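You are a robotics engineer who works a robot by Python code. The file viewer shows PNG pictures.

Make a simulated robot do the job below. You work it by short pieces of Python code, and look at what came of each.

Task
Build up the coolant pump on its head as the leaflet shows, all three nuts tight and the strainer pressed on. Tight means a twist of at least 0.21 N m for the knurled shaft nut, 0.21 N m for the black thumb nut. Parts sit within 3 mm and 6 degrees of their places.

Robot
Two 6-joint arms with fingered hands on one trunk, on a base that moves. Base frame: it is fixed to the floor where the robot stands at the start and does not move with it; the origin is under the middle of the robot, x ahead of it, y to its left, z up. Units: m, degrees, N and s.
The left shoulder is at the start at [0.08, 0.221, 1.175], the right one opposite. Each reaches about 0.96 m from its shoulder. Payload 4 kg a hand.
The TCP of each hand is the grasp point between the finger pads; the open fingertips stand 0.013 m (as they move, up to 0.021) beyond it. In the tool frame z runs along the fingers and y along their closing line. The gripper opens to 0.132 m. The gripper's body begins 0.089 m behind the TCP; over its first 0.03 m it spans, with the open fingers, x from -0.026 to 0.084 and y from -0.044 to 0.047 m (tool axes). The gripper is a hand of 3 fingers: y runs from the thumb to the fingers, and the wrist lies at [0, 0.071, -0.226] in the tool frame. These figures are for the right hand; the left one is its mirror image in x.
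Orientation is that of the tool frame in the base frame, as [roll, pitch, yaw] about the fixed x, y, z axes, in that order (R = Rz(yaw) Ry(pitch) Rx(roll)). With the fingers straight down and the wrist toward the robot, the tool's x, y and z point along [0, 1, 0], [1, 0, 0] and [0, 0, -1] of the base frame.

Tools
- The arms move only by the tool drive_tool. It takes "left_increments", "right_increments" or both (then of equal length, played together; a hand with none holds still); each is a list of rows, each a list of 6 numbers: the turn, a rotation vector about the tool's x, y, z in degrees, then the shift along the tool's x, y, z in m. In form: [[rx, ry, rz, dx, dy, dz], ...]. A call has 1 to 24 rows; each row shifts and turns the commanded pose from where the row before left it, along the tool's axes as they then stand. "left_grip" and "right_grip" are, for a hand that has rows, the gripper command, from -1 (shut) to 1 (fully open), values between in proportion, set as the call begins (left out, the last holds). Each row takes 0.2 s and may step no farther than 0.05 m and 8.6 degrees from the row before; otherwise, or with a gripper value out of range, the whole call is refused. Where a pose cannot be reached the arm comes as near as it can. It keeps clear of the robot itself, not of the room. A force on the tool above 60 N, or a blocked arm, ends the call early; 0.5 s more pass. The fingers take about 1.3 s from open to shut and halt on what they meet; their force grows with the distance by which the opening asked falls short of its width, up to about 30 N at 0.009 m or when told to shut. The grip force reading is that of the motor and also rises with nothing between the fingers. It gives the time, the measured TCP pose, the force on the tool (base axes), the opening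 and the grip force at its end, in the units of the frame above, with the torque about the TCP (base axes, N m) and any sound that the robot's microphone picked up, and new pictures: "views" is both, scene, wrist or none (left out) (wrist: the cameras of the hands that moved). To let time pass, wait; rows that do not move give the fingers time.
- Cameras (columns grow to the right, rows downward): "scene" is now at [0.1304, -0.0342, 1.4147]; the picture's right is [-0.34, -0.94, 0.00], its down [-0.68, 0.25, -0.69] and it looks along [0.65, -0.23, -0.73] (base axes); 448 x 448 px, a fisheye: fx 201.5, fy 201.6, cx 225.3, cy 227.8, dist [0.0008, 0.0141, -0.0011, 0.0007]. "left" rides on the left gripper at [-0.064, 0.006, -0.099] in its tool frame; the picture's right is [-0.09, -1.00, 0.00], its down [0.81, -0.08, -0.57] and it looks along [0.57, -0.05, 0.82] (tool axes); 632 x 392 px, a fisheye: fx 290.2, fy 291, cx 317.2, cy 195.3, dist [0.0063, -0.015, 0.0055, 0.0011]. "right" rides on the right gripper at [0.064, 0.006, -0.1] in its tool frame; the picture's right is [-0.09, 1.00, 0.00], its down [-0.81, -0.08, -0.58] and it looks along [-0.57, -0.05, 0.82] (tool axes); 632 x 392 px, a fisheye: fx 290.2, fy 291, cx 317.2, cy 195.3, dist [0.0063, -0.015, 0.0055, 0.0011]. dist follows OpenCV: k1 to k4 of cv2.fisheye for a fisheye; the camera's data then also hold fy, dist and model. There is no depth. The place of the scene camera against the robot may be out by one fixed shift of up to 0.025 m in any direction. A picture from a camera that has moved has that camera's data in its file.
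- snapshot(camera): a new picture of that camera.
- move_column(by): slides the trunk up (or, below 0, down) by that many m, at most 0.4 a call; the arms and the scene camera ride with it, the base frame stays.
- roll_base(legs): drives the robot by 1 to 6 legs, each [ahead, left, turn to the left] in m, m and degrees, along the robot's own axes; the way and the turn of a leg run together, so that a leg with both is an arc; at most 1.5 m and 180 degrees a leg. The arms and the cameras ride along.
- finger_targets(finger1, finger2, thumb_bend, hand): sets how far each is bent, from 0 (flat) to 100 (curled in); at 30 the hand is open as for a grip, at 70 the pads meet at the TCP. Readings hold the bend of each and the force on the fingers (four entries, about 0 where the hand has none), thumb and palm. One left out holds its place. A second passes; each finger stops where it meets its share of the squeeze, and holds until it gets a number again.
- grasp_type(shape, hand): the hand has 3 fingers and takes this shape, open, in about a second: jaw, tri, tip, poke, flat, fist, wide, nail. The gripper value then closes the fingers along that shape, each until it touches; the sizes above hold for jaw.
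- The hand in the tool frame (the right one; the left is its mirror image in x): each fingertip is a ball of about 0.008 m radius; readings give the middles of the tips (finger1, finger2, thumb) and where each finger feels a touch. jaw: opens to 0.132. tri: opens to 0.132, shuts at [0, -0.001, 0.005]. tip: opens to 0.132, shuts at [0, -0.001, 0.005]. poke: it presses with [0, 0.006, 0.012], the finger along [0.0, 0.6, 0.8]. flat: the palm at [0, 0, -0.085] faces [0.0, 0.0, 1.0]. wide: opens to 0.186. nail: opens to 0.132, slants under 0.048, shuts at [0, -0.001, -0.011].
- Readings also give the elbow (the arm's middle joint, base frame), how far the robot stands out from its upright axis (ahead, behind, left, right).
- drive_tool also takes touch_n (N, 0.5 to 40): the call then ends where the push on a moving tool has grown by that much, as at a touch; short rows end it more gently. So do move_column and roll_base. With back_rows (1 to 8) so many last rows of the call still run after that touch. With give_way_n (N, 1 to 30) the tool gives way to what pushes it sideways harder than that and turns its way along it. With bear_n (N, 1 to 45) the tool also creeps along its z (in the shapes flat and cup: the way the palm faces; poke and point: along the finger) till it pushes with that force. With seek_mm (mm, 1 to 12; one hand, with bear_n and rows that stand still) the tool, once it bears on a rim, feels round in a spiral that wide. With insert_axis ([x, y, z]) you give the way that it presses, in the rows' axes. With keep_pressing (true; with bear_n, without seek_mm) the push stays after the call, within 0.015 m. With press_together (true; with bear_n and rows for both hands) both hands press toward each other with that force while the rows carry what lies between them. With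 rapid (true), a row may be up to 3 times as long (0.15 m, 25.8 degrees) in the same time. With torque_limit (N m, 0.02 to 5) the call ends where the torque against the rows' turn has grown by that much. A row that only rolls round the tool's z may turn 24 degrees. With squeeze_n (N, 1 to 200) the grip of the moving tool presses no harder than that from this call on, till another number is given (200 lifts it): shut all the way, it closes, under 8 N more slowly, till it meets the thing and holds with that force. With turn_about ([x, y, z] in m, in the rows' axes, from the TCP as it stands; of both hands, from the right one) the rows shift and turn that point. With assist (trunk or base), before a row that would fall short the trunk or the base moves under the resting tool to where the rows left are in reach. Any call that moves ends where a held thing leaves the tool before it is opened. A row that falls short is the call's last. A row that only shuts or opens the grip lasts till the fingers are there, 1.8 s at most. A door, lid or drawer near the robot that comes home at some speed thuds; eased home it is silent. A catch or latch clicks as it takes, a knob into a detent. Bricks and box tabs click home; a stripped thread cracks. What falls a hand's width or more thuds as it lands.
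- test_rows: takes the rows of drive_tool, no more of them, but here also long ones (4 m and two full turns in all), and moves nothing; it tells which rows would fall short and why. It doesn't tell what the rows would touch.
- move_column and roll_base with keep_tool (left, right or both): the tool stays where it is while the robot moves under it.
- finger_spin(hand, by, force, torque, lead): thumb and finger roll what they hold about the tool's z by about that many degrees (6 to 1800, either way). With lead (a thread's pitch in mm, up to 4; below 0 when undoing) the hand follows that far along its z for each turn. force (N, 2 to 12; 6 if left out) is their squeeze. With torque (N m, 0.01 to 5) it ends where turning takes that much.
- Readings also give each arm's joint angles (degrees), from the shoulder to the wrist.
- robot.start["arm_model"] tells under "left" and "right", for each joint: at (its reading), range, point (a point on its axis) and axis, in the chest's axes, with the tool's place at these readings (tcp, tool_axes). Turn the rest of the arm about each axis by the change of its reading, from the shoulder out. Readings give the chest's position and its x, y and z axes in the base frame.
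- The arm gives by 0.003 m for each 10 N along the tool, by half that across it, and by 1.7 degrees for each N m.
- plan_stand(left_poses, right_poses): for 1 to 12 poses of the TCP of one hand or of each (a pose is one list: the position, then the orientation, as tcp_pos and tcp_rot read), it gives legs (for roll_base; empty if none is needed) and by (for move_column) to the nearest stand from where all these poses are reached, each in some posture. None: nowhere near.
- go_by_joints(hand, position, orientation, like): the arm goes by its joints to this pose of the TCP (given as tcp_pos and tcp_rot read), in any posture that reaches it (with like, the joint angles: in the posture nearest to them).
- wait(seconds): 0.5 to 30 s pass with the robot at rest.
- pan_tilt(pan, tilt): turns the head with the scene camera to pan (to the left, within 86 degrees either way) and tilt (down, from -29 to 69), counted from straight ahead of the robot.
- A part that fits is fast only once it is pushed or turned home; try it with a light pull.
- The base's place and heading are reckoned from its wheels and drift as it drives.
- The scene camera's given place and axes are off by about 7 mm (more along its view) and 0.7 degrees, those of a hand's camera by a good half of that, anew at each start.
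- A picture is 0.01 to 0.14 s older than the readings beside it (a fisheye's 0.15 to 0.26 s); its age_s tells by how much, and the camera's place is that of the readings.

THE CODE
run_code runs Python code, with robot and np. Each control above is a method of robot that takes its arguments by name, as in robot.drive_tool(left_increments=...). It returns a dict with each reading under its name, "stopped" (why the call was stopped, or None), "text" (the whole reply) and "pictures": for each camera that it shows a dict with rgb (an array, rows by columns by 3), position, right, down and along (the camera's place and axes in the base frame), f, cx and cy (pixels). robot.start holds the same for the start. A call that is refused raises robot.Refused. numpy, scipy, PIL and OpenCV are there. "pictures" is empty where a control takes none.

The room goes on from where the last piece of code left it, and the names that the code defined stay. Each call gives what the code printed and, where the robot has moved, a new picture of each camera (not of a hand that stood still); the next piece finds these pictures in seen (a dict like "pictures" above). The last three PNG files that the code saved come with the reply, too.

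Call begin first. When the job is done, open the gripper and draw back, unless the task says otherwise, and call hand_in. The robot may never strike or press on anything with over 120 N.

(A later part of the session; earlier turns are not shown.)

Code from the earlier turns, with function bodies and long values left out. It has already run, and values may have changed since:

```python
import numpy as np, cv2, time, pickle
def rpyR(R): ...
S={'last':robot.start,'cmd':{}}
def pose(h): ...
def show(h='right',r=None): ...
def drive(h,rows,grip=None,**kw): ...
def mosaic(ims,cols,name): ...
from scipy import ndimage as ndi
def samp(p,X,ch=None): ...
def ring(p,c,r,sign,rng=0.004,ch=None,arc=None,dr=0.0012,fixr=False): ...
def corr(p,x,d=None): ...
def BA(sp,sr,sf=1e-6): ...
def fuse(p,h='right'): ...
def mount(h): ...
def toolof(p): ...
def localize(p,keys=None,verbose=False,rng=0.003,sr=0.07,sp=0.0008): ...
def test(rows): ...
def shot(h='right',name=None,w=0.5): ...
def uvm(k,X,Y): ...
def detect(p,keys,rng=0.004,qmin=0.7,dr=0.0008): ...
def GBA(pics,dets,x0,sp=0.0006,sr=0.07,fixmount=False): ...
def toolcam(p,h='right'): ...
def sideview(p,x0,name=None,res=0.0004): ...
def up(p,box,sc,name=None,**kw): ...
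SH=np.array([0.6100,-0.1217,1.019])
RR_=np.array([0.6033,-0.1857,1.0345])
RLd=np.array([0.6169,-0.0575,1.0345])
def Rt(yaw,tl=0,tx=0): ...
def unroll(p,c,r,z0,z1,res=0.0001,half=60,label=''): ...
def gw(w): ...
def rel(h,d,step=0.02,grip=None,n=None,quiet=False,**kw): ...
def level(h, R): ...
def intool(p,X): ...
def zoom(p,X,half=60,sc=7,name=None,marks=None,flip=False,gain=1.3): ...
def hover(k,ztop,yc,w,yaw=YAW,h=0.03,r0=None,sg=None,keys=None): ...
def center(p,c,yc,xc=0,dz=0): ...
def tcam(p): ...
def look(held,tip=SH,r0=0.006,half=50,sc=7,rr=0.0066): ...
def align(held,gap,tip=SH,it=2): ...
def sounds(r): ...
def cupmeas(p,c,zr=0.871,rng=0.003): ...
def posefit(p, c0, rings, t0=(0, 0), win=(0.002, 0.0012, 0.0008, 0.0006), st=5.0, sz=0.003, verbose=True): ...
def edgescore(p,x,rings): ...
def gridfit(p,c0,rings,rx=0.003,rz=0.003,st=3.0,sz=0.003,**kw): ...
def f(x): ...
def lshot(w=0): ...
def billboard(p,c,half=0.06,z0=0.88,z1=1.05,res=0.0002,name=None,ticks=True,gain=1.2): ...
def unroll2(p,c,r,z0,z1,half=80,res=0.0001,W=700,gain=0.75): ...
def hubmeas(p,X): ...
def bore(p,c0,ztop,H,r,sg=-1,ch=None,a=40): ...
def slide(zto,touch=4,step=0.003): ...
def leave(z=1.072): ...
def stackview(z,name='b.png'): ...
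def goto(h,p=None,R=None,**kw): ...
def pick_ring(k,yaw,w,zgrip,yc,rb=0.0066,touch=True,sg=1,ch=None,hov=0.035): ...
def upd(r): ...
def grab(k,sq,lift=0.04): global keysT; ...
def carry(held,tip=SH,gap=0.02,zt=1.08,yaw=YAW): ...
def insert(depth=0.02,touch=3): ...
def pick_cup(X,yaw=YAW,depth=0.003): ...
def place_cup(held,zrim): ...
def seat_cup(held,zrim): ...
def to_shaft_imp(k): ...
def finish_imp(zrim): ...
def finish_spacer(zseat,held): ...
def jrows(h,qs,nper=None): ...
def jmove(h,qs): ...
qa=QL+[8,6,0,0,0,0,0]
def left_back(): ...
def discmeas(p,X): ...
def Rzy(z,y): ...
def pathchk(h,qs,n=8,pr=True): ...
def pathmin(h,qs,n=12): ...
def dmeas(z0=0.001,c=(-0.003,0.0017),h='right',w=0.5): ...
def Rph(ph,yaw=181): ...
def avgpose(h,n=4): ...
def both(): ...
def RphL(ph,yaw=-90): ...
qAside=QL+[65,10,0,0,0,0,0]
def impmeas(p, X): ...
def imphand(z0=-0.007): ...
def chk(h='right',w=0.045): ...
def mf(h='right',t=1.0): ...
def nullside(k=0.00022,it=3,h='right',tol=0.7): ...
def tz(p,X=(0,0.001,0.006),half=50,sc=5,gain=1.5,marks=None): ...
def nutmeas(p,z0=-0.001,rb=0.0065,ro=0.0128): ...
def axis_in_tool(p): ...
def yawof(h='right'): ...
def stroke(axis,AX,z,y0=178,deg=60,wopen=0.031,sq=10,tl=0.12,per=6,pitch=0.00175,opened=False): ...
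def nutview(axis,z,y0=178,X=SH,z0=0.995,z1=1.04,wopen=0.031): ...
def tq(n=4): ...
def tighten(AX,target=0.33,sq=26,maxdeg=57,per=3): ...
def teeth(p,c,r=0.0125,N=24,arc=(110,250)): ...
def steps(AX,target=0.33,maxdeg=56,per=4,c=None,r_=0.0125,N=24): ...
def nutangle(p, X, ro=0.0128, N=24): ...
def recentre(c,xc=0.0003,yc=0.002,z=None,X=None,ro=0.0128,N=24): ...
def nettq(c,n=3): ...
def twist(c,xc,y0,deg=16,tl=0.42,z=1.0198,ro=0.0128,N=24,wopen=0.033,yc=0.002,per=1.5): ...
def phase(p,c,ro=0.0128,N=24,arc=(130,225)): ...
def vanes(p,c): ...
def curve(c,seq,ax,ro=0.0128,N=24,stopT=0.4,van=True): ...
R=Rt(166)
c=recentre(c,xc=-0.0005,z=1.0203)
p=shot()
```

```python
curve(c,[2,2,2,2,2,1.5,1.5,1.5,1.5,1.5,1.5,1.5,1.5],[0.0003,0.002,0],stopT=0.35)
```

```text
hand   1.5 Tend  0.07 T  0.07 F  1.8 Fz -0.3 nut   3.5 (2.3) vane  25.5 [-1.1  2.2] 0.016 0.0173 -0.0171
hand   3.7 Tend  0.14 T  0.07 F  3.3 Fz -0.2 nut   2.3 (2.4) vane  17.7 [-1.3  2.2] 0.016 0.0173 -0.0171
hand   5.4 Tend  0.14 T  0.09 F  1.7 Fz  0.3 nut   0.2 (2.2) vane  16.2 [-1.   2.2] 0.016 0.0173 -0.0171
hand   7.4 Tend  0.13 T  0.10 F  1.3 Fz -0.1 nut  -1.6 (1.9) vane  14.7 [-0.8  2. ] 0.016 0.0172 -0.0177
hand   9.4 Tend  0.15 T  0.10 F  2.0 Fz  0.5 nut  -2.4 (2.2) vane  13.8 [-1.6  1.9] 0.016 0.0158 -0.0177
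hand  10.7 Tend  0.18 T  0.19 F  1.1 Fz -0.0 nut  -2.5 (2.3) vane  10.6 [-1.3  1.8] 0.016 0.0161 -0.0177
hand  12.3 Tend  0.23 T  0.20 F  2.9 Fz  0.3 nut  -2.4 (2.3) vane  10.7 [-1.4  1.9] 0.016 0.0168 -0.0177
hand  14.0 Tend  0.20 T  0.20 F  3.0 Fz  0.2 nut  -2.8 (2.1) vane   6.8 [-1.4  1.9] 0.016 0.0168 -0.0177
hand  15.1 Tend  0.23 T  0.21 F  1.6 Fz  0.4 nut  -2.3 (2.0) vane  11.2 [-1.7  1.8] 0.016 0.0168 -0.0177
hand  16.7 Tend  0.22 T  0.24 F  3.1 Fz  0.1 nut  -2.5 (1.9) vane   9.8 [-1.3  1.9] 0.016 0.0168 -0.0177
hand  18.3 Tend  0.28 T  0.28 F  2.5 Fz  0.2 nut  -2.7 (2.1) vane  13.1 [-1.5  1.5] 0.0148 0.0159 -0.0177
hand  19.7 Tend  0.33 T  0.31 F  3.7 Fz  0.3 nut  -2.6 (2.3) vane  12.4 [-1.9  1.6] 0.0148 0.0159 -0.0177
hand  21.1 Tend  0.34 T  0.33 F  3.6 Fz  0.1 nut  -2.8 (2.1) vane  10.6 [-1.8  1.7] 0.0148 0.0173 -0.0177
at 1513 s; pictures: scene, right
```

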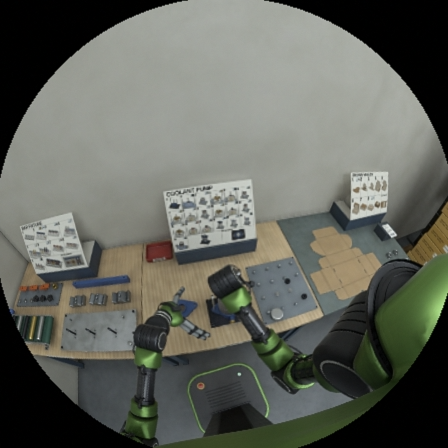

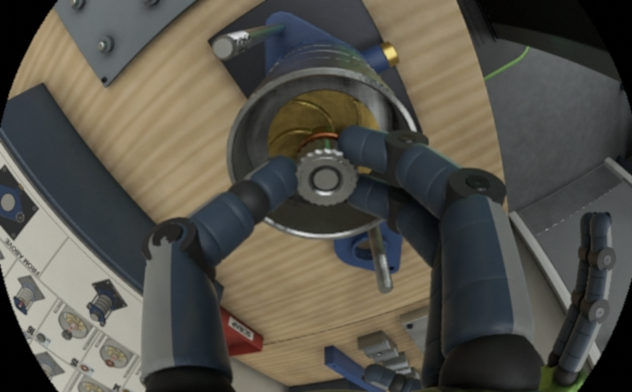

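```python
curve(c,[1.2]*3,[0.0003,0.002,0],stopT=0.375)
drive('right',[[0]*6]*2,gw(0.035)); show()
p=shot(); print(phase(p,c)); rel('right',[0,0,0.02],step=0.004,quiet=True)
goto('right',[SH[0]+0.002,SH[1],1.045],Rt(176),ang=8,quiet=True); p=shot(); nutangle(p,c); 
leave(); stackview(1.008)
```

```text
hand   1.2 Tend  0.34 T  0.36 F  3.3 Fz -0.2 nut  -2.2 (2.3) vane  11.5 [-1.5  1.6] 0.0148 0.0173 -0.0177
hand   2.0 Tend  0.39 T  0.38 F  4.4 Fz -0.1 nut  -2.3 (1.8) vane  11.0 [-1.9  1.7] 0.0148 0.0173 -0.0177
r t 1518.6 pos [0.6105, -0.1232, 1.0204] rot [180.0, 0.2, -121.4] F [0.5, -0.1, -0.2] T [-0.01, -0.01, -0.03] w 0.0352 gf 0.1 ff [0.1, 0.0, 0.1] q [-19.5, -6.7, 0.0, 127.2, -30.1, -92.3, -137.6] stop None
(np.float64(-3.0733537957275128), np.float64(1.8875814336318895), array([ 0.611, -0.121,  1.02 ]))
centre tool [-0.94  0.61 23.04] world [ 609.9 -121.2 1020.5] q 0.93 phase -3.3 amp 3.1
at 1524 s; pictures: scene, right, b.png
```

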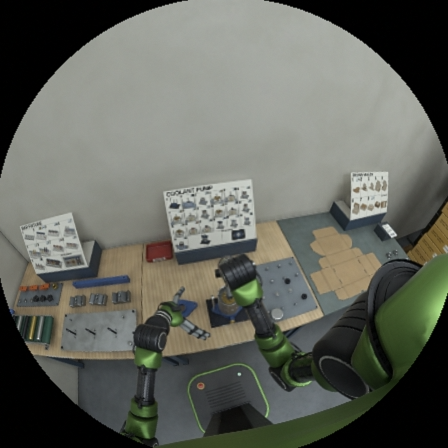

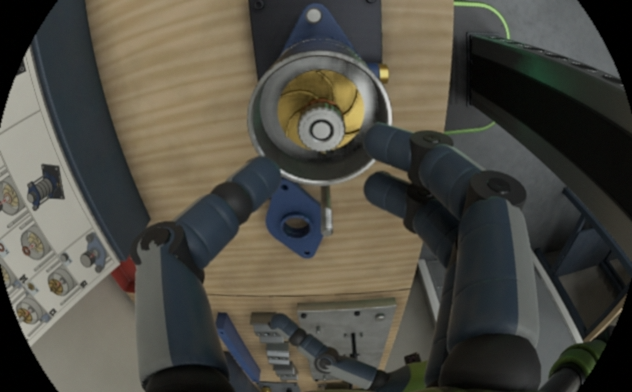

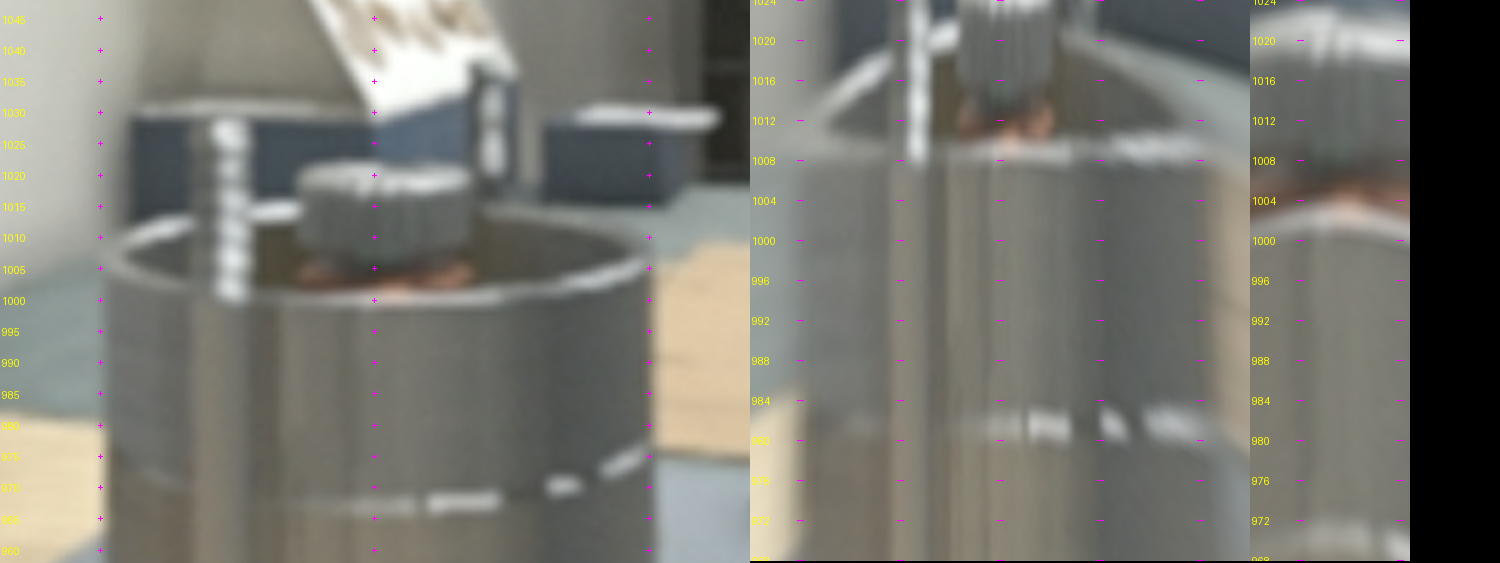

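```python
jmove('left',[qa,qAside])
goto('right',[0.66,0.0,1.075],Rt(176),step=0.035,quiet=True); goto('right',[0.677,0.083,1.06],Rt(183),step=0.035,quiet=True)
upd(robot.grasp_type(shape='jaw',hand='right'))
goto('right',[0.677,0.083,0.92],Rt(183),step=0.025,grip=gw(0.108)); upd(robot.wait(seconds=0.5)); level('right',Rt(183))
pc1=shot()
goto('right',[0.677,0.040,0.895],Rt(183),step=0.02); pc2=shot()
goto('right',[0.677,0.12,0.895],Rt(183),step=0.02); pc3=shot()
mosaic([zoom(q,[0.677,0.083,0.852],140,3,gain=1.3) for q in (pc1,pc2)],2,'a.png'); zoom(pc3,[0.677,0.083,0.852],140,3,'b.png')
```

```text
l t 1528.1 pos [0.6632, 0.4892, 1.0949] rot [-162.2, -48.0, -28.0] F [0.2, 0.4, 0.5] T [0.02, 0.01, 0.01] w 0.1822 gf 0.1 ff [0.0, 0.0, 0.0] q [40.4, -11.8, 0.0, 128.3, 4.8, -47.5, -132.0] stop None
r t 1533.8 pos [0.6781, 0.0839, 0.9204] rot [-179.7, 0.0, -86.6] F [-0.2, -0.6, -0.7] T [0.01, 0.0, 0.01] w 0.1074 gf 0.1 ff [0.0, 0.1, 0.0] q [-37.5, 8.8, 0.0, 92.2, -23.3, -67.8, -143.0] stop None
r t 1536.3 pos [0.6766, 0.0388, 0.8943] rot [-179.9, -0.1, -87.1] F [-0.2, -0.8, -0.7] T [0.01, 0.01, -0.01] w 0.1074 gf 0.0 ff [0.0, 0.0, 0.0] q [-32.8, 4.6, 0.0, 93.1, -21.3, -63.3, -146.1] stop None
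r t 1538.4 pos [0.6775, 0.1204, 0.8942] rot [179.6, -0.1, -87.1] F [-0.7, 0.6, 0.4] T [0.02, -0.01, -0.02] w 0.1074 gf 0.1 ff [0.0, 0.0, 0.0] q [-41.1, 12.7, 0.0, 83.0, -26.0, -65.2, -136.8] stop None
at 1539 s; pictures: scene, right, left, a.png, b.png
```

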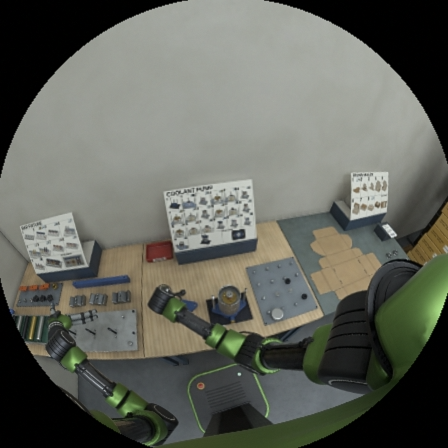

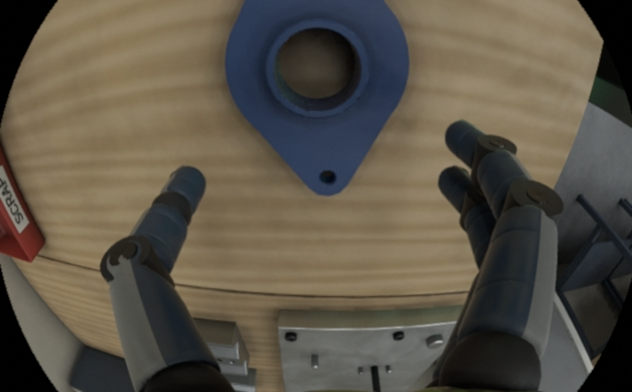

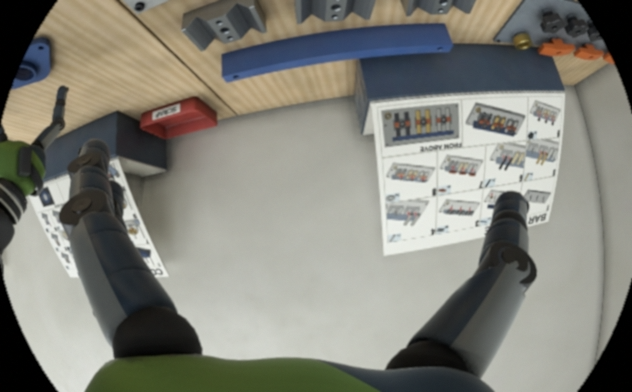

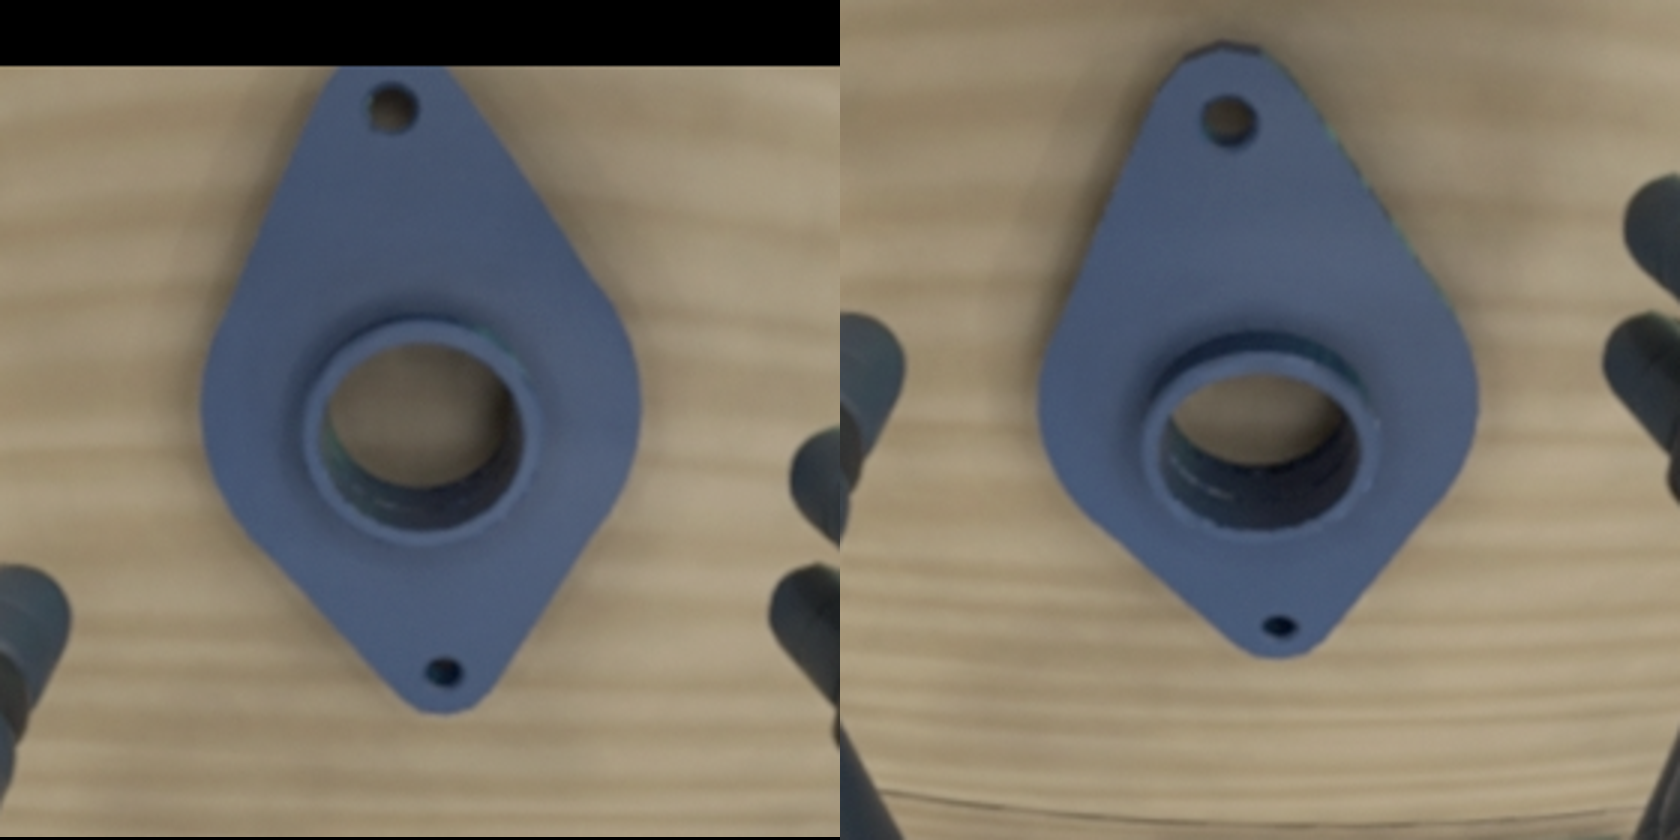

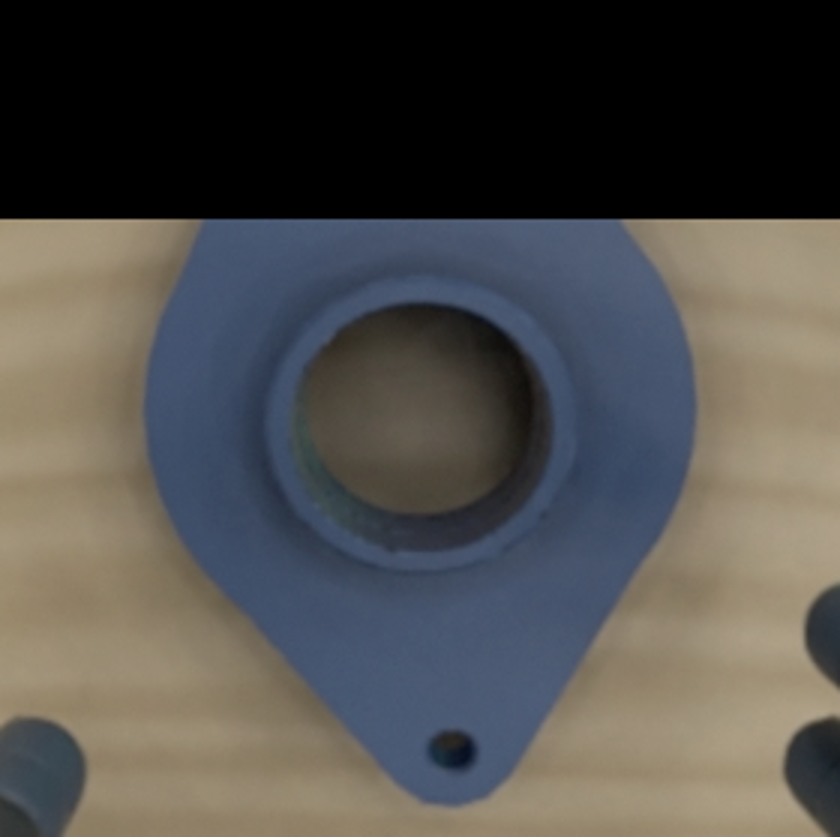

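```python
def tri_ring(ps,X,r,sg,ch=None,rng=0.003):
    X=np.array(X,float)
    for _ in range(3):
        A=np.zeros((3,3)); b=np.zeros(3); rs=[]
        for p in ps:
            c,rr,q=ring(p,X,r,sg,rng,ch); d=c-p['position']; d/=np.linalg.norm(d); Mx=np.eye(3)-np.outer(d,d); A+=Mx; b+=Mx@p['position']; rs.append((round(rr*1000,2),round(q,2)))
        X=np.linalg.solve(A,b)
    print(X*1000,rs); return X
BL=(-1,0,1)
h1=tri_ring([pc1,pc2],[0.6805,0.019,0.851],0.0047,1,BL)
h2=tri_ring([pc1,pc2,pc3],[0.674,0.147,0.851],0.0047,1,None)
co=tri_ring([pc1,pc2,pc3],[0.677,0.083,0.861],0.0205,1,None)
goto('right',[0.677,0.083,0.88],Rt(183),step=0.02,grip=gw(0.056)); drive('right',[[0]*6]*3)
r=rel('right',[0,0,-0.02],step=0.001,touch_n=2.5); r=drive('right',[[0]*6]*4,bear_n=2); show(); print(r.get('right_touch'))
rel('right',[0,0,0.008],quiet=True); drive('right',[[0]*6],gw(0.108))
r=rel('right',[0,0,-0.024],step=0.001,touch_n=2.5); r=drive('right',[[0]*6]*4,bear_n=2); show(); print(r.get('right_touch'),r['right_fingertips'])
```

```text
[680.709  19.552 852.48 ] [(np.float64(4.22), 1.0), (np.float64(4.24), 1.0)]
[674.223 146.086 853.323] [(np.float64(4.33), 0.97), (np.float64(4.04), 0.88), (np.float64(4.49), 0.89)]
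[677.445  82.914 863.591] [(np.float64(19.89), 0.92), (np.float64(19.79), 0.88), (np.float64(19.81), 0.83)]
r t 1540.1 pos [0.6773, 0.0831, 0.8811] rot [-180.0, -0.2, -87.1] F [0.3, -0.1, 0.1] T [0.02, 0.01, 0.02] w 0.0569 gf 0.2 ff [0.1, 0.1, 0.0] q [-37.5, 8.8, 0.0, 85.8, -24.7, -62.4, -139.9] stop None
r t 1544.5 pos [0.6769, 0.0828, 0.8693] rot [-180.0, -0.2, -87.0] F [-0.1, 0.3, -0.5] T [-0.02, 0.01, 0.0] w 0.0558 gf 0.0 ff [0.1, 0.0, 0.0] q [-37.6, 8.8, 0.0, 83.6, -25.3, -60.5, -138.8] stop stopped in row 15 (right hand): the force on the tool changed by as much as was asked; the commanded pose now lies on the row's line, as far along as the tool got
r t 1545.4 pos [0.6767, 0.0829, 0.869] rot [179.9, -0.2, -87.0] F [-1.0, -0.9, 3.5] T [0.01, 0.19, 0.0] w 0.0563 gf 0.0 ff [1.3, 2.4, 0.0] q [-37.6, 9.0, 0.0, 83.4, -25.2, -60.5, -138.8] stop None
[[0.0115, 0.0373, 0.0146], [-0.0133, 0.0372, 0.0146], None]
r t 1552.5 pos [0.6766, 0.0829, 0.8536] rot [-180.0, -0.2, -87.0] F [-0.4, 0.8, 0.2] T [0.02, 0.0, -0.03] w 0.1067 gf 0.1 ff [0.0, 0.1, 0.0] q [-37.7, 9.0, 0.0, 81.1, -25.9, -58.4, -137.5] stop stopped in row 24 (right hand): the force on the tool changed by as much as was asked; the commanded pose now lies on the row's line, as far along as the tool got
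r t 1553.4 pos [0.6764, 0.0825, 0.8519] rot [179.9, -0.2, -87.0] F [1.6, -0.2, 2.6] T [0.04, 0.08, 0.04] w 0.1066 gf 0.1 ff [0.0, 2.3, 0.0] q [-37.6, 9.1, 0.0, 80.8, -25.8, -58.3, -137.6] stop None
[None, [-0.013, 0.0672, 0.013], [0.0006, -0.0634, 0.0135]] [[0.0124, 0.0612, 0.0049], [-0.0117, 0.0618, 0.0052], [-0.0001, -0.0628, 0.0035]]
at 1553 s; pictures: scene, right
```

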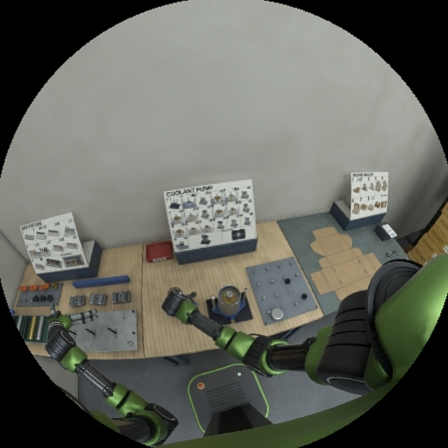

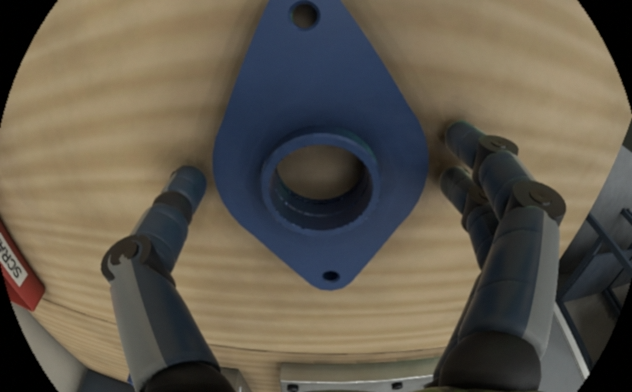

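```python
rel('right',[0,0,0.0025],quiet=True)
p=shot(); c,rr,q=ring(p,co,0.0198,1,0.003); print(intool(p,c)*1000,rr,q,pose('right')[0])
center(p,c,0.0008,xc=-0.0005)
r=drive('right',[[0]*6],-1,squeeze_n=7); r=drive('right',[[0]*6]*2,-1,squeeze_n=18); show(); print(r.get('right_touch'),r['right_fingertips'])
p0=shot()
rel('right',[0,0,0.008],step=0.002); print(mf()); p1=shot(w=0); r=upd(robot.wait(seconds=6)); print(r.get('right_touch')); p2=shot(w=0)
def covmeas(p,zt=0.0):
    q=tcam(p)
    a,ra,qa_=ring(q,[0.064,0.001,zt],0.0047,0,0.003,BL); b,rb,qb=ring(q,[0,0.001,zt-0.0095],0.0198,1,0.003); d,rd,qd=ring(q,[-0.064,0.001,zt],0.0047,1,0.003)
    print('near',(a*1000).round(2),round(ra*1000,2),round(qa_,2),'collar',(b*1000).round(2),round(rb*1000,2),round(qb,2),'far',(d*1000).round(2),round(rd*1000,2),round(qd,2)); return a,b,d
for q in (p0,p1,p2): covmeas(q)
```

```text
[-0.557 -0.78  -9.509] 0.01976199863872878 0.7916666666666666 [0.676 0.083 0.855]
r t 1557.5 pos [0.6781, 0.0822, 0.8542] rot [179.9, -0.2, -87.1] F [0.5, -0.1, -0.4] T [-0.01, 0.1, 0.0] w 0.0841 gf 17.8 ff [9.0, 8.9, 0.1] q [-37.5, 9.3, 0.0, 80.8, -25.8, -58.4, -137.7] stop None
[[0.0102, 0.0463, 0.0056], [-0.0092, 0.0473, 0.0065], [0.0003, -0.0451, 0.0043]] [[0.0122, 0.0506, 0.0049], [-0.012, 0.0507, 0.0056], [0.0001, -0.0504, 0.0037]]
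r t 1559.6 pos [0.6784, 0.0819, 0.8625] rot [-180.0, -0.3, -87.1] F [0.2, -0.8, -6.5] T [-0.03, -0.06, -0.02] w 0.0838 gf 17.8 ff [10.1, 9.0, 0.0] q [-37.6, 8.9, 0.0, 82.5, -25.6, -59.6, -138.3] stop None
[ 0.21 -0.24 -6.68]
[[0.0101, 0.0456, 0.0053], [-0.0099, 0.046, 0.0049], [-0.0011, -0.0451, 0.0033]]
near [63.26  1.88  0.  ] 4.24 1.0 collar [-0.11  1.94 -9.5 ] 19.81 0.83 far [-62.53   1.74   0.  ] 4.05 0.86
near [63.22  1.89  0.  ] 4.19 1.0 collar [ 0.1   2.02 -9.5 ] 19.66 0.94 far [-61.57   1.91   0.  ] 4.05 0.82
near [63.22  1.85  0.  ] 4.18 1.0 collar [ 0.09  2.   -9.5 ] 19.66 0.94 far [-61.49   1.89   0.  ] 4.03 0.86
at 1567 s; pictures: scene, right
```

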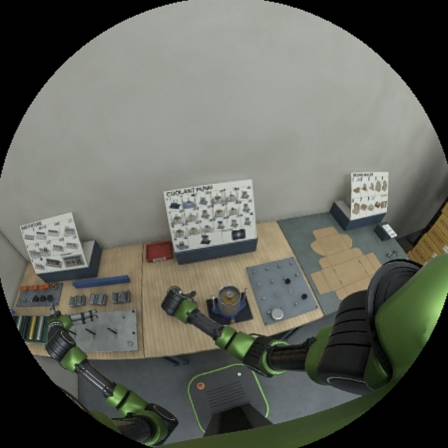

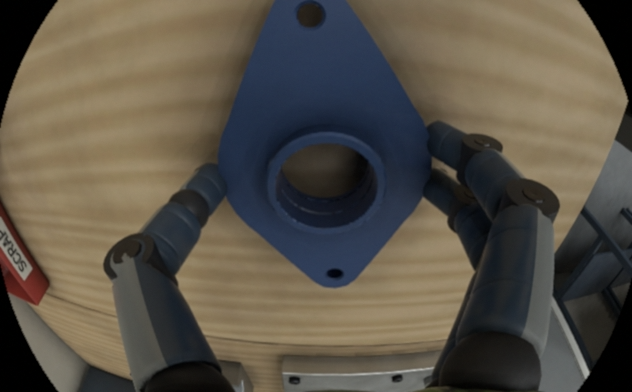

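```python
r=drive('right',[[0]*6]*2,-1,squeeze_n=27); print(r['right_gripper_width'],r['right_gripper_force'])
rel('right',[0,0,0.03],step=0.005,quiet=True); chk(w=0.08); covmeas(shot())
goto('right',[0.68,0.082,1.078],Rt(180),step=0.015,quiet=True); chk(w=0.08); covmeas(shot())
MID=(RR_+RLd)/2; YC=np.degrees(np.arctan2(*(RR_-RLd)[1::-1]))%360-90; print(MID,YC)
heldc=np.array([-0.0008,0.0019,0.0])
goto('right',np.r_[(MID-Rt(YC)@heldc)[:2],1.078],Rt(YC),step=0.015,ang=3); chk(w=0.08)
upd(robot.wait(seconds=0.5)); level('right',Rt(YC))
left_back()
p=shot(); covmeas(p); show()
```

```text
0.0831 27.4
near [63.17  2.2   0.  ] 4.21 1.0 collar [ 0.28  2.3  -9.5 ] 20.0 0.79 far [-61.86   2.31   0.  ] 4.08 0.9
near [63.03  2.07  0.  ] 4.28 1.0 collar [ 1.42  2.65 -9.5 ] 20.98 0.61 far [-61.6    2.57   0.  ] 4.0 0.89
[ 0.61  -0.122  1.034] 173.94446885621232
r t 1576.4 pos [0.6124, -0.1217, 1.0758] rot [180.0, 0.4, -95.7] F [0.0, 0.1, -6.5] T [-0.01, -0.01, 0.02] w 0.0829 gf 27.5 ff [14.3, 14.0, 0.0] q [-14.3, -4.6, 0.0, 135.8, -12.6, -92.7, -164.5] stop None
l t 1581.3 pos [0.6513, 0.0489, 1.0633] rot [-167.2, -46.2, -80.9] F [0.1, -0.2, 0.3] T [0.04, 0.03, 0.02] w 0.1822 gf 0.1 ff [0.0, 0.0, 0.1] q [-16.8, -16.3, 0.0, 128.6, 4.0, -47.1, -131.5] stop None
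l t 1583.7 pos [0.5772, 0.0148, 1.0232] rot [-174.9, -43.6, -83.9] F [-0.1, 0.0, -0.3] T [-0.02, 0.01, -0.01] w 0.1822 gf 0.0 ff [0.1, 0.0, 0.0] q [-24.3, -22.2, 0.0, 128.7, 5.3, -47.3, -132.5] stop None
near [62.74  1.7   0.  ] 4.14 0.72 collar [ 0.15  2.32 -9.5 ] 19.73 0.97 far [-61.62   2.52   0.  ] 4.05 0.89
r t 1584.2 pos [0.613, -0.1226, 1.0742] rot [179.8, -0.1, -96.3] F [1.5, 0.2, -6.3] T [-0.01, 0.01, 0.05] w 0.0829 gf 27.2 ff [14.3, 13.9, 0.0] q [-14.7, -4.3, 0.0, 135.4, -13.6, -93.1, -164.1] stop None
at 1584 s; pictures: scene, right, left
```

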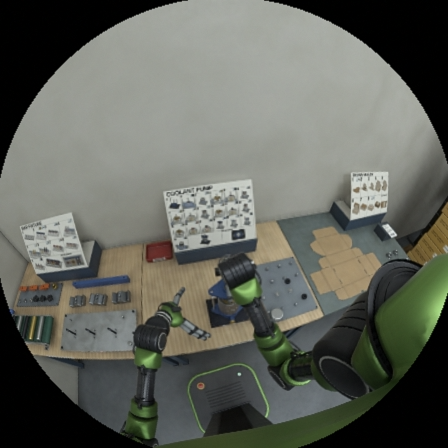

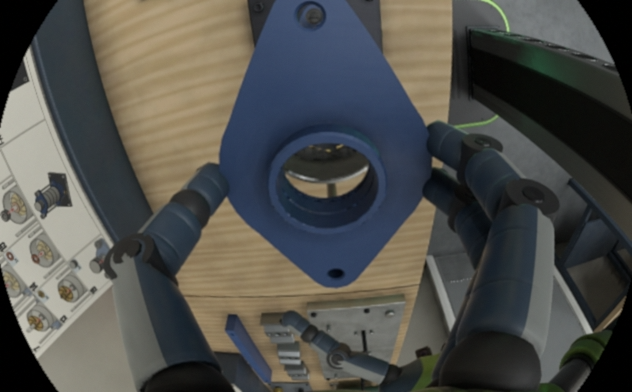

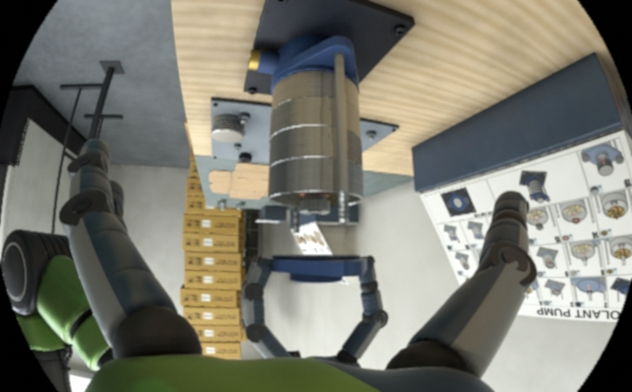

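```python
rel('right',[-0.001,0,-0.022],step=0.004)
def covlook(name='a.png'):
    p=shot(); L=shot('left',w=0); q=tcam(p); P,R=toolof(p)
    print('rods in tool',(intool(p,RR_)*1000).round(2),(intool(p,RLd)*1000).round(2),'rpy',rpyR(R).round(2))
    a=zoom(q,np.array([0.063,0.002,0.0]),22,16,gain=1.6)[:704,:704]
    b=zoom(q,np.array([-0.055,0.002,0.005]),44,8,gain=1.8,marks=np.array([intool(p,RLd-[0,0,z]) for z in np.arange(0,0.08,0.005)]))
    mosaic([a,b],2,name); zoom(L,[0.612,-0.11,1.04],70,9,'b.png',flip=True,gain=1.2); return p,L
p,L=covlook()
```

```text
r t 1586.5 pos [0.6111, -0.1229, 1.0535] rot [179.8, -0.1, -96.3] F [-0.2, -0.8, -6.5] T [0.02, 0.01, -0.01] w 0.0829 gf 26.7 ff [14.3, 14.0, 0.0] q [-15.0, -6.6, 0.0, 133.4, -13.7, -89.0, -162.9] stop None
rods in tool [63.59  1.17 19.36] [-65.33   1.7   19.1 ] rpy [179.76  -0.11 -96.29]
at 1587 s; pictures: scene, right, a.png, b.png
```

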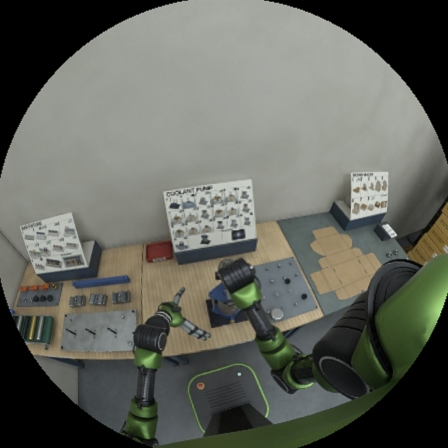

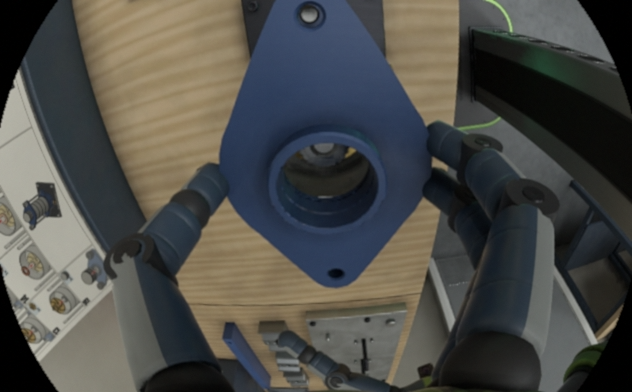

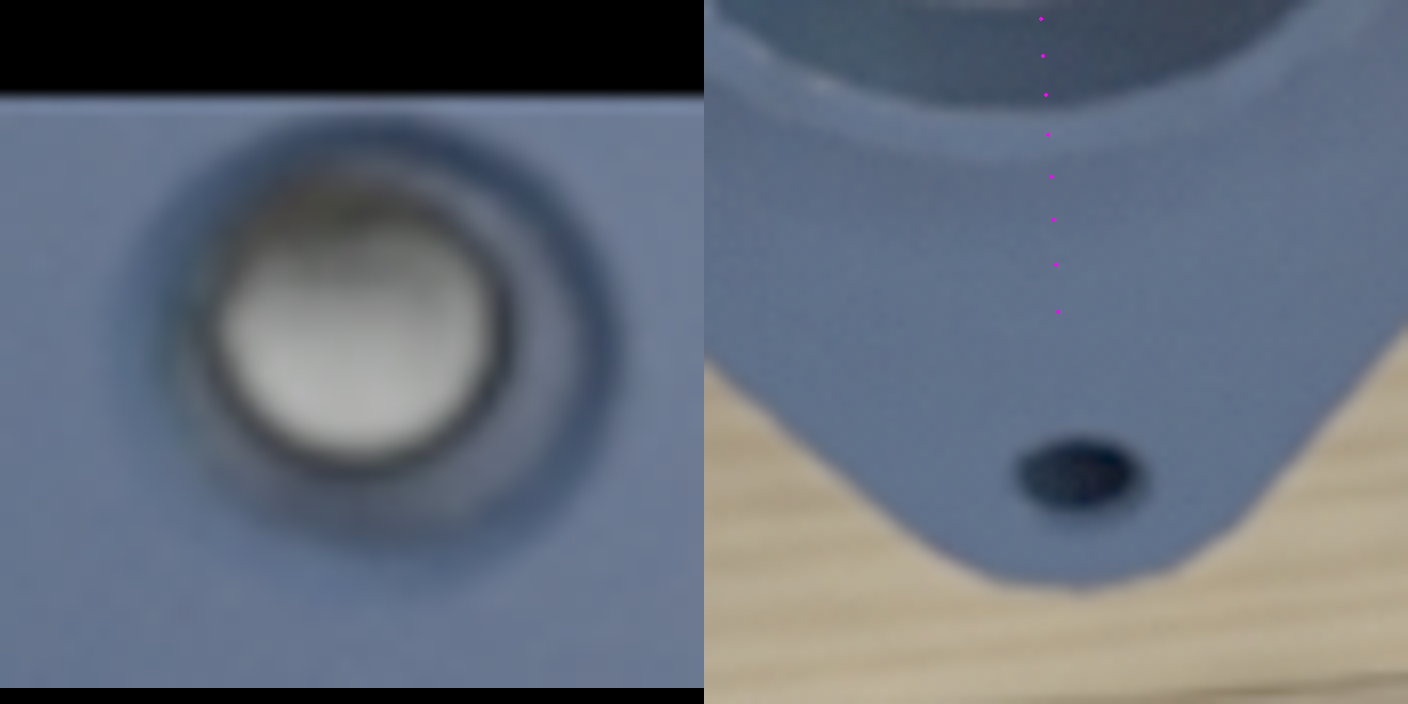

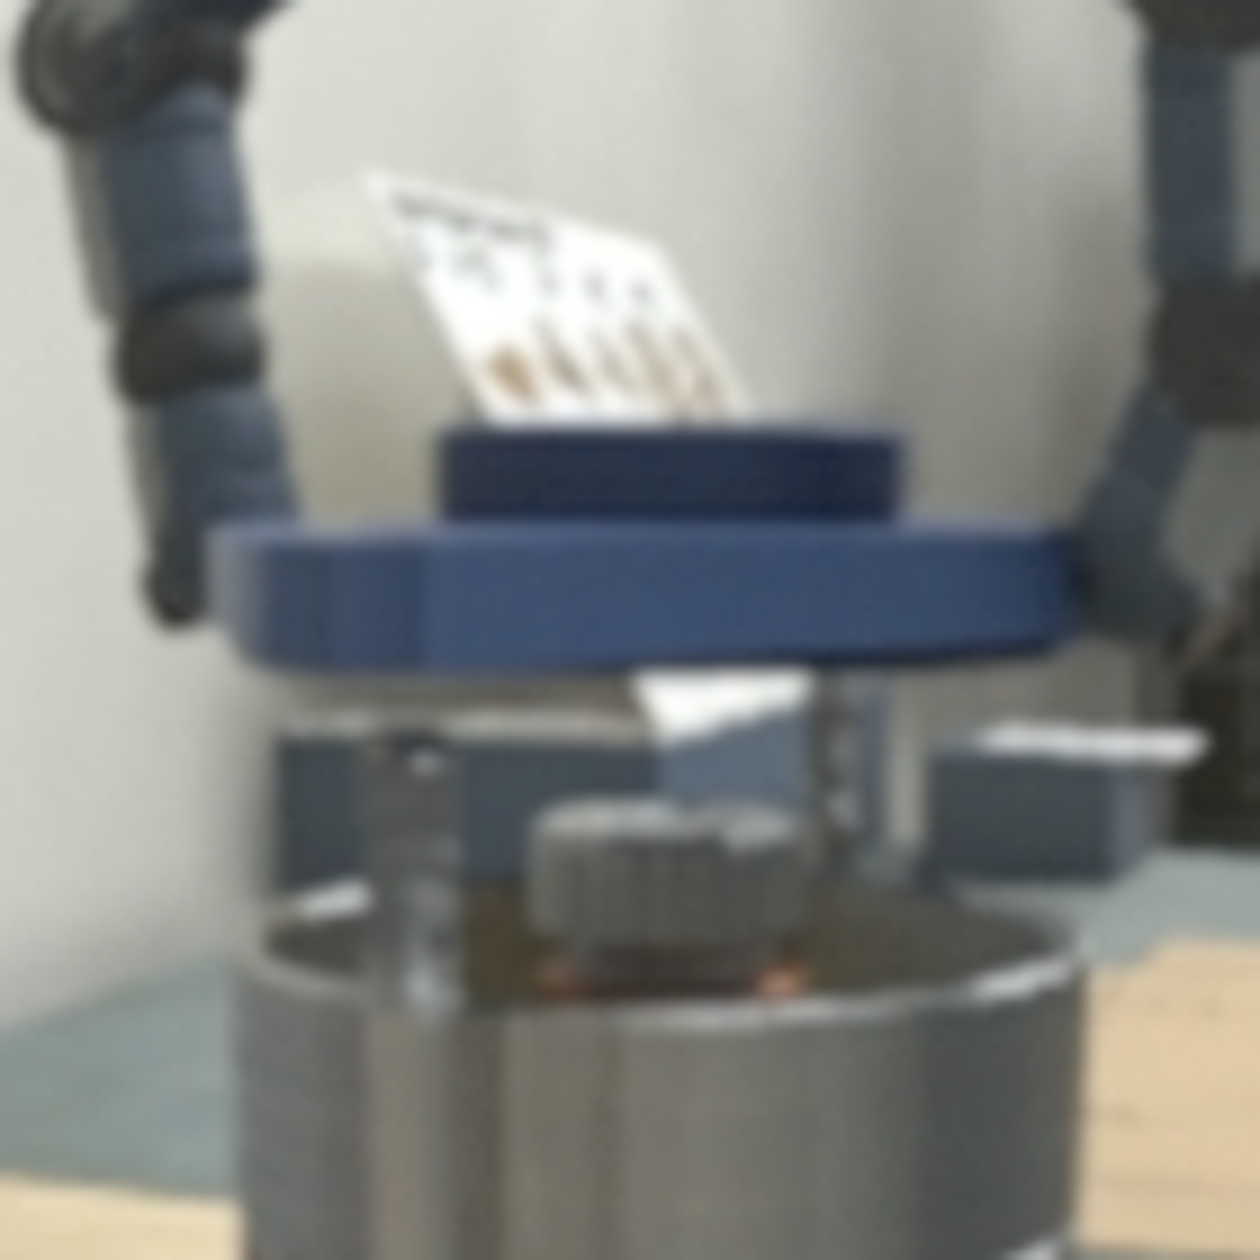

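```python
P,R=toolof(p); rel('right',R@[0.0004,-0.0008,0.003],quiet=True)
p=shot(); print('rods in tool',(intool(p,RR_)*1000).round(2),(intool(p,RLd)*1000).round(2))
r=rel('right',[0,0,-0.012],step=0.001,touch_n=4); print(mf(),S['last']['right_wrist_torque'])
p,L=covlook()
```

```text
rods in tool [63.57  2.37 14.64] [-65.35   2.95  14.47]
r t 1591.0 pos [0.6118, -0.1229, 1.0376] rot [179.8, -0.1, -96.3] F [0.1, 0.8, -6.6] T [-0.01, -0.05, 0.0] w 0.0829 gf 27.5 ff [14.3, 13.9, 0.0] q [-14.7, -7.9, 0.0, 131.8, -13.6, -86.2, -162.5] stop None
[ 0.15  0.13 -6.3 ] [-0.01, 0.02, -0.03]
rods in tool [63.45  2.14  3.14] [-65.46   2.61   2.98] rpy [179.77  -0.07 -96.26]
at 1592 s; pictures: scene, right, a.png, b.png
```

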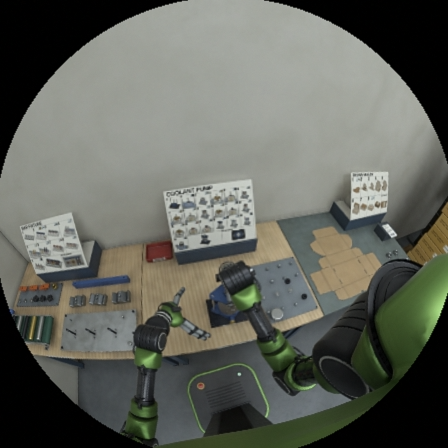

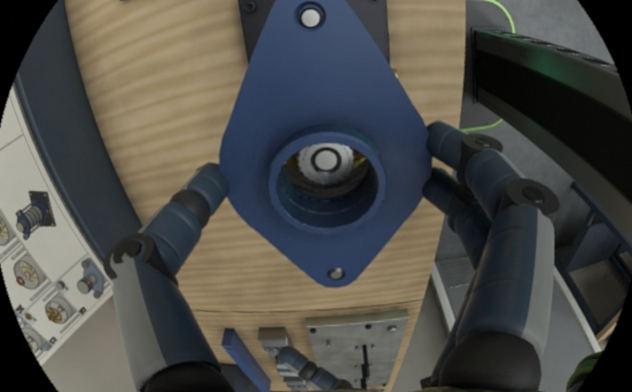

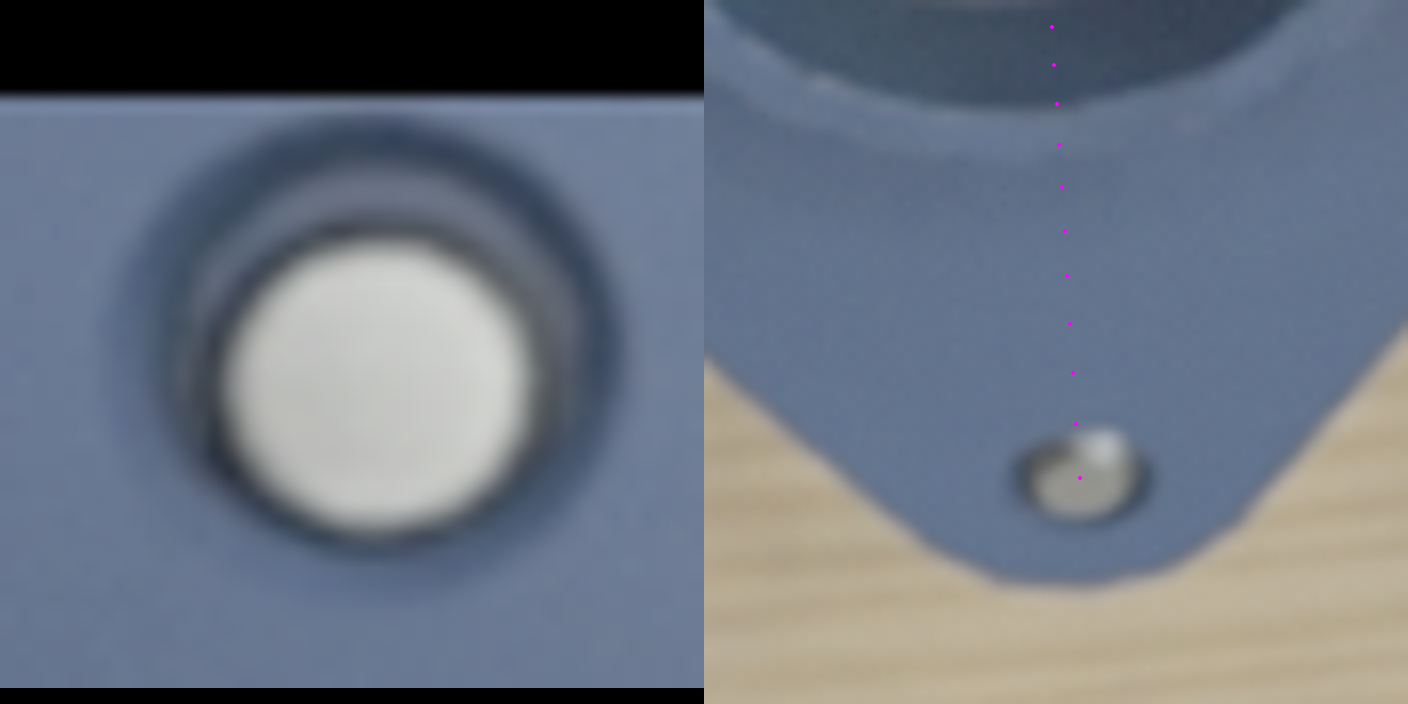

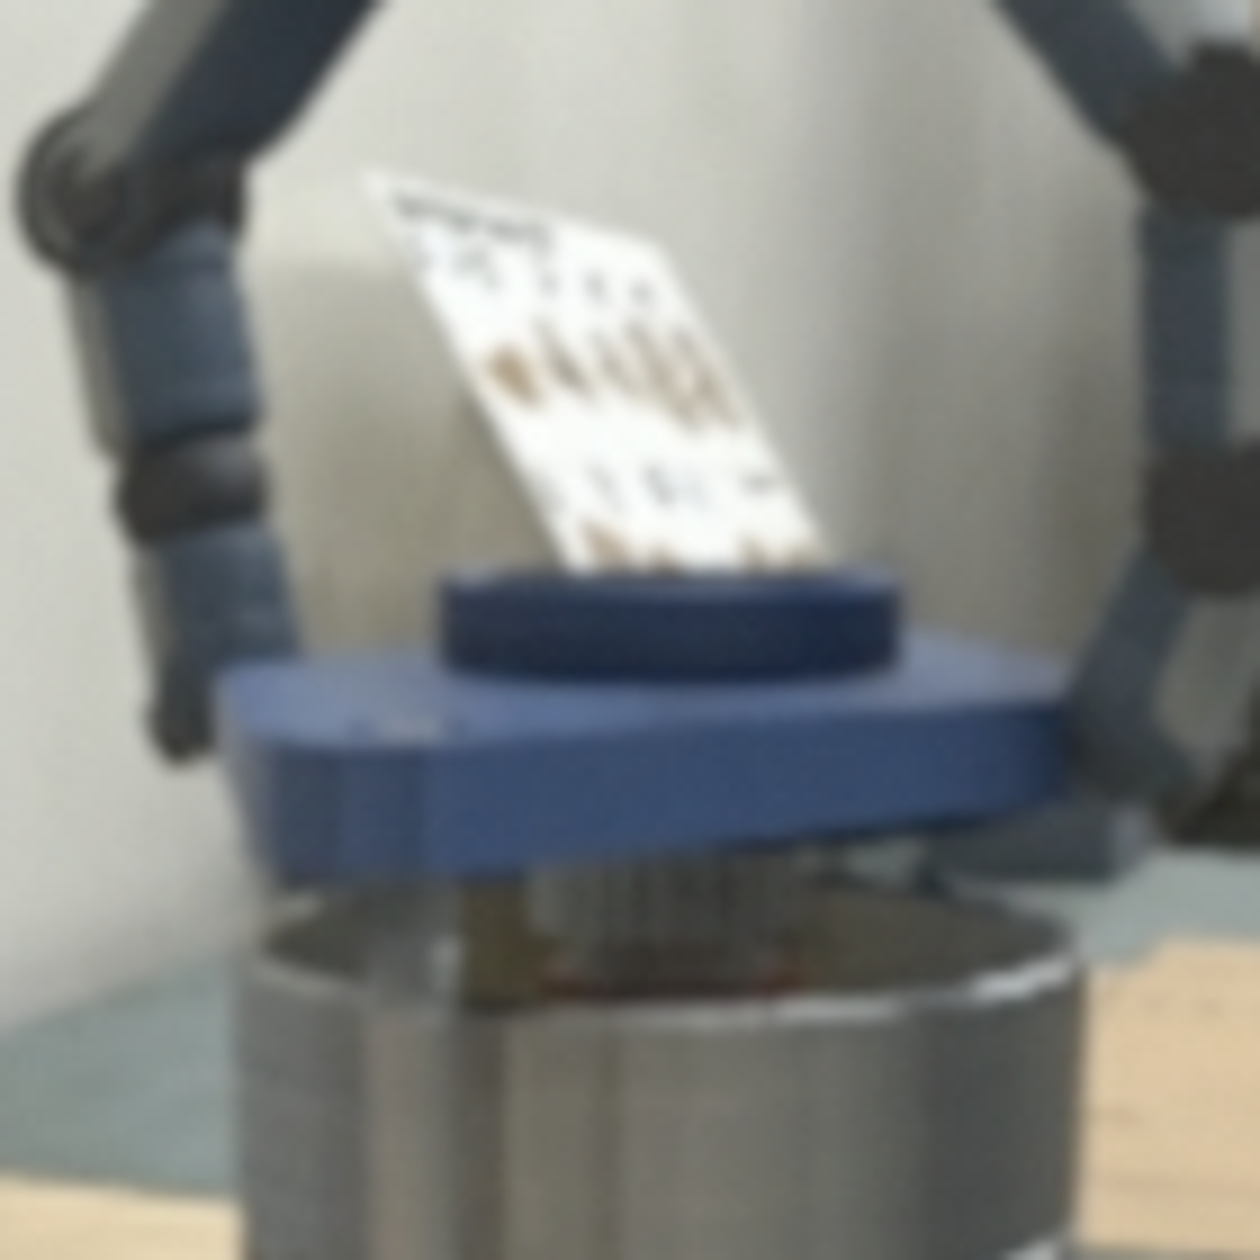

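```python
P,R=toolof(p); rel('right',R@[-0.0006,0,0],quiet=True)
r=rel('right',[0,0,-0.024],step=0.001,touch_n=6); print(mf(),S['last']['right_wrist_torque'])
r=drive('right',[[0]*6]*6,bear_n=3); show(); print(mf())
p,L=covlook()
```

```text
r t 1597.4 pos [0.6119, -0.1225, 1.0205] rot [179.7, -0.1, -96.3] F [0.9, -1.1, -5.6] T [-0.01, -0.01, 0.02] w 0.0828 gf 26.6 ff [14.8, 14.2, 0.0] q [-14.9, -9.0, 0.0, 129.8, -13.8, -83.3, -161.5] stop stopped in row 21 (right hand): the force on the tool changed by as much as was asked; the commanded pose now lies on the row's line, as far along as the tool got
[ 0.01 -0.81 -5.94] [0.0, -0.03, -0.01]
r t 1599.9 pos [0.6118, -0.1225, 1.0204] rot [179.7, -0.1, -96.3] F [0.4, -0.9, -2.7] T [-0.03, -0.05, -0.02] w 0.0828 gf 27.6 ff [14.6, 14.1, 0.0] q [-15.0, -9.1, 0.0, 129.8, -13.8, -83.2, -161.4] stop None
[-0.08 -0.89 -3.89]
rods in tool [ 63.8    2.05 -13.95] [-65.12   2.65 -14.16] rpy [179.7   -0.1  -96.32]
at 1601 s; pictures: scene, right, a.png, b.png
```

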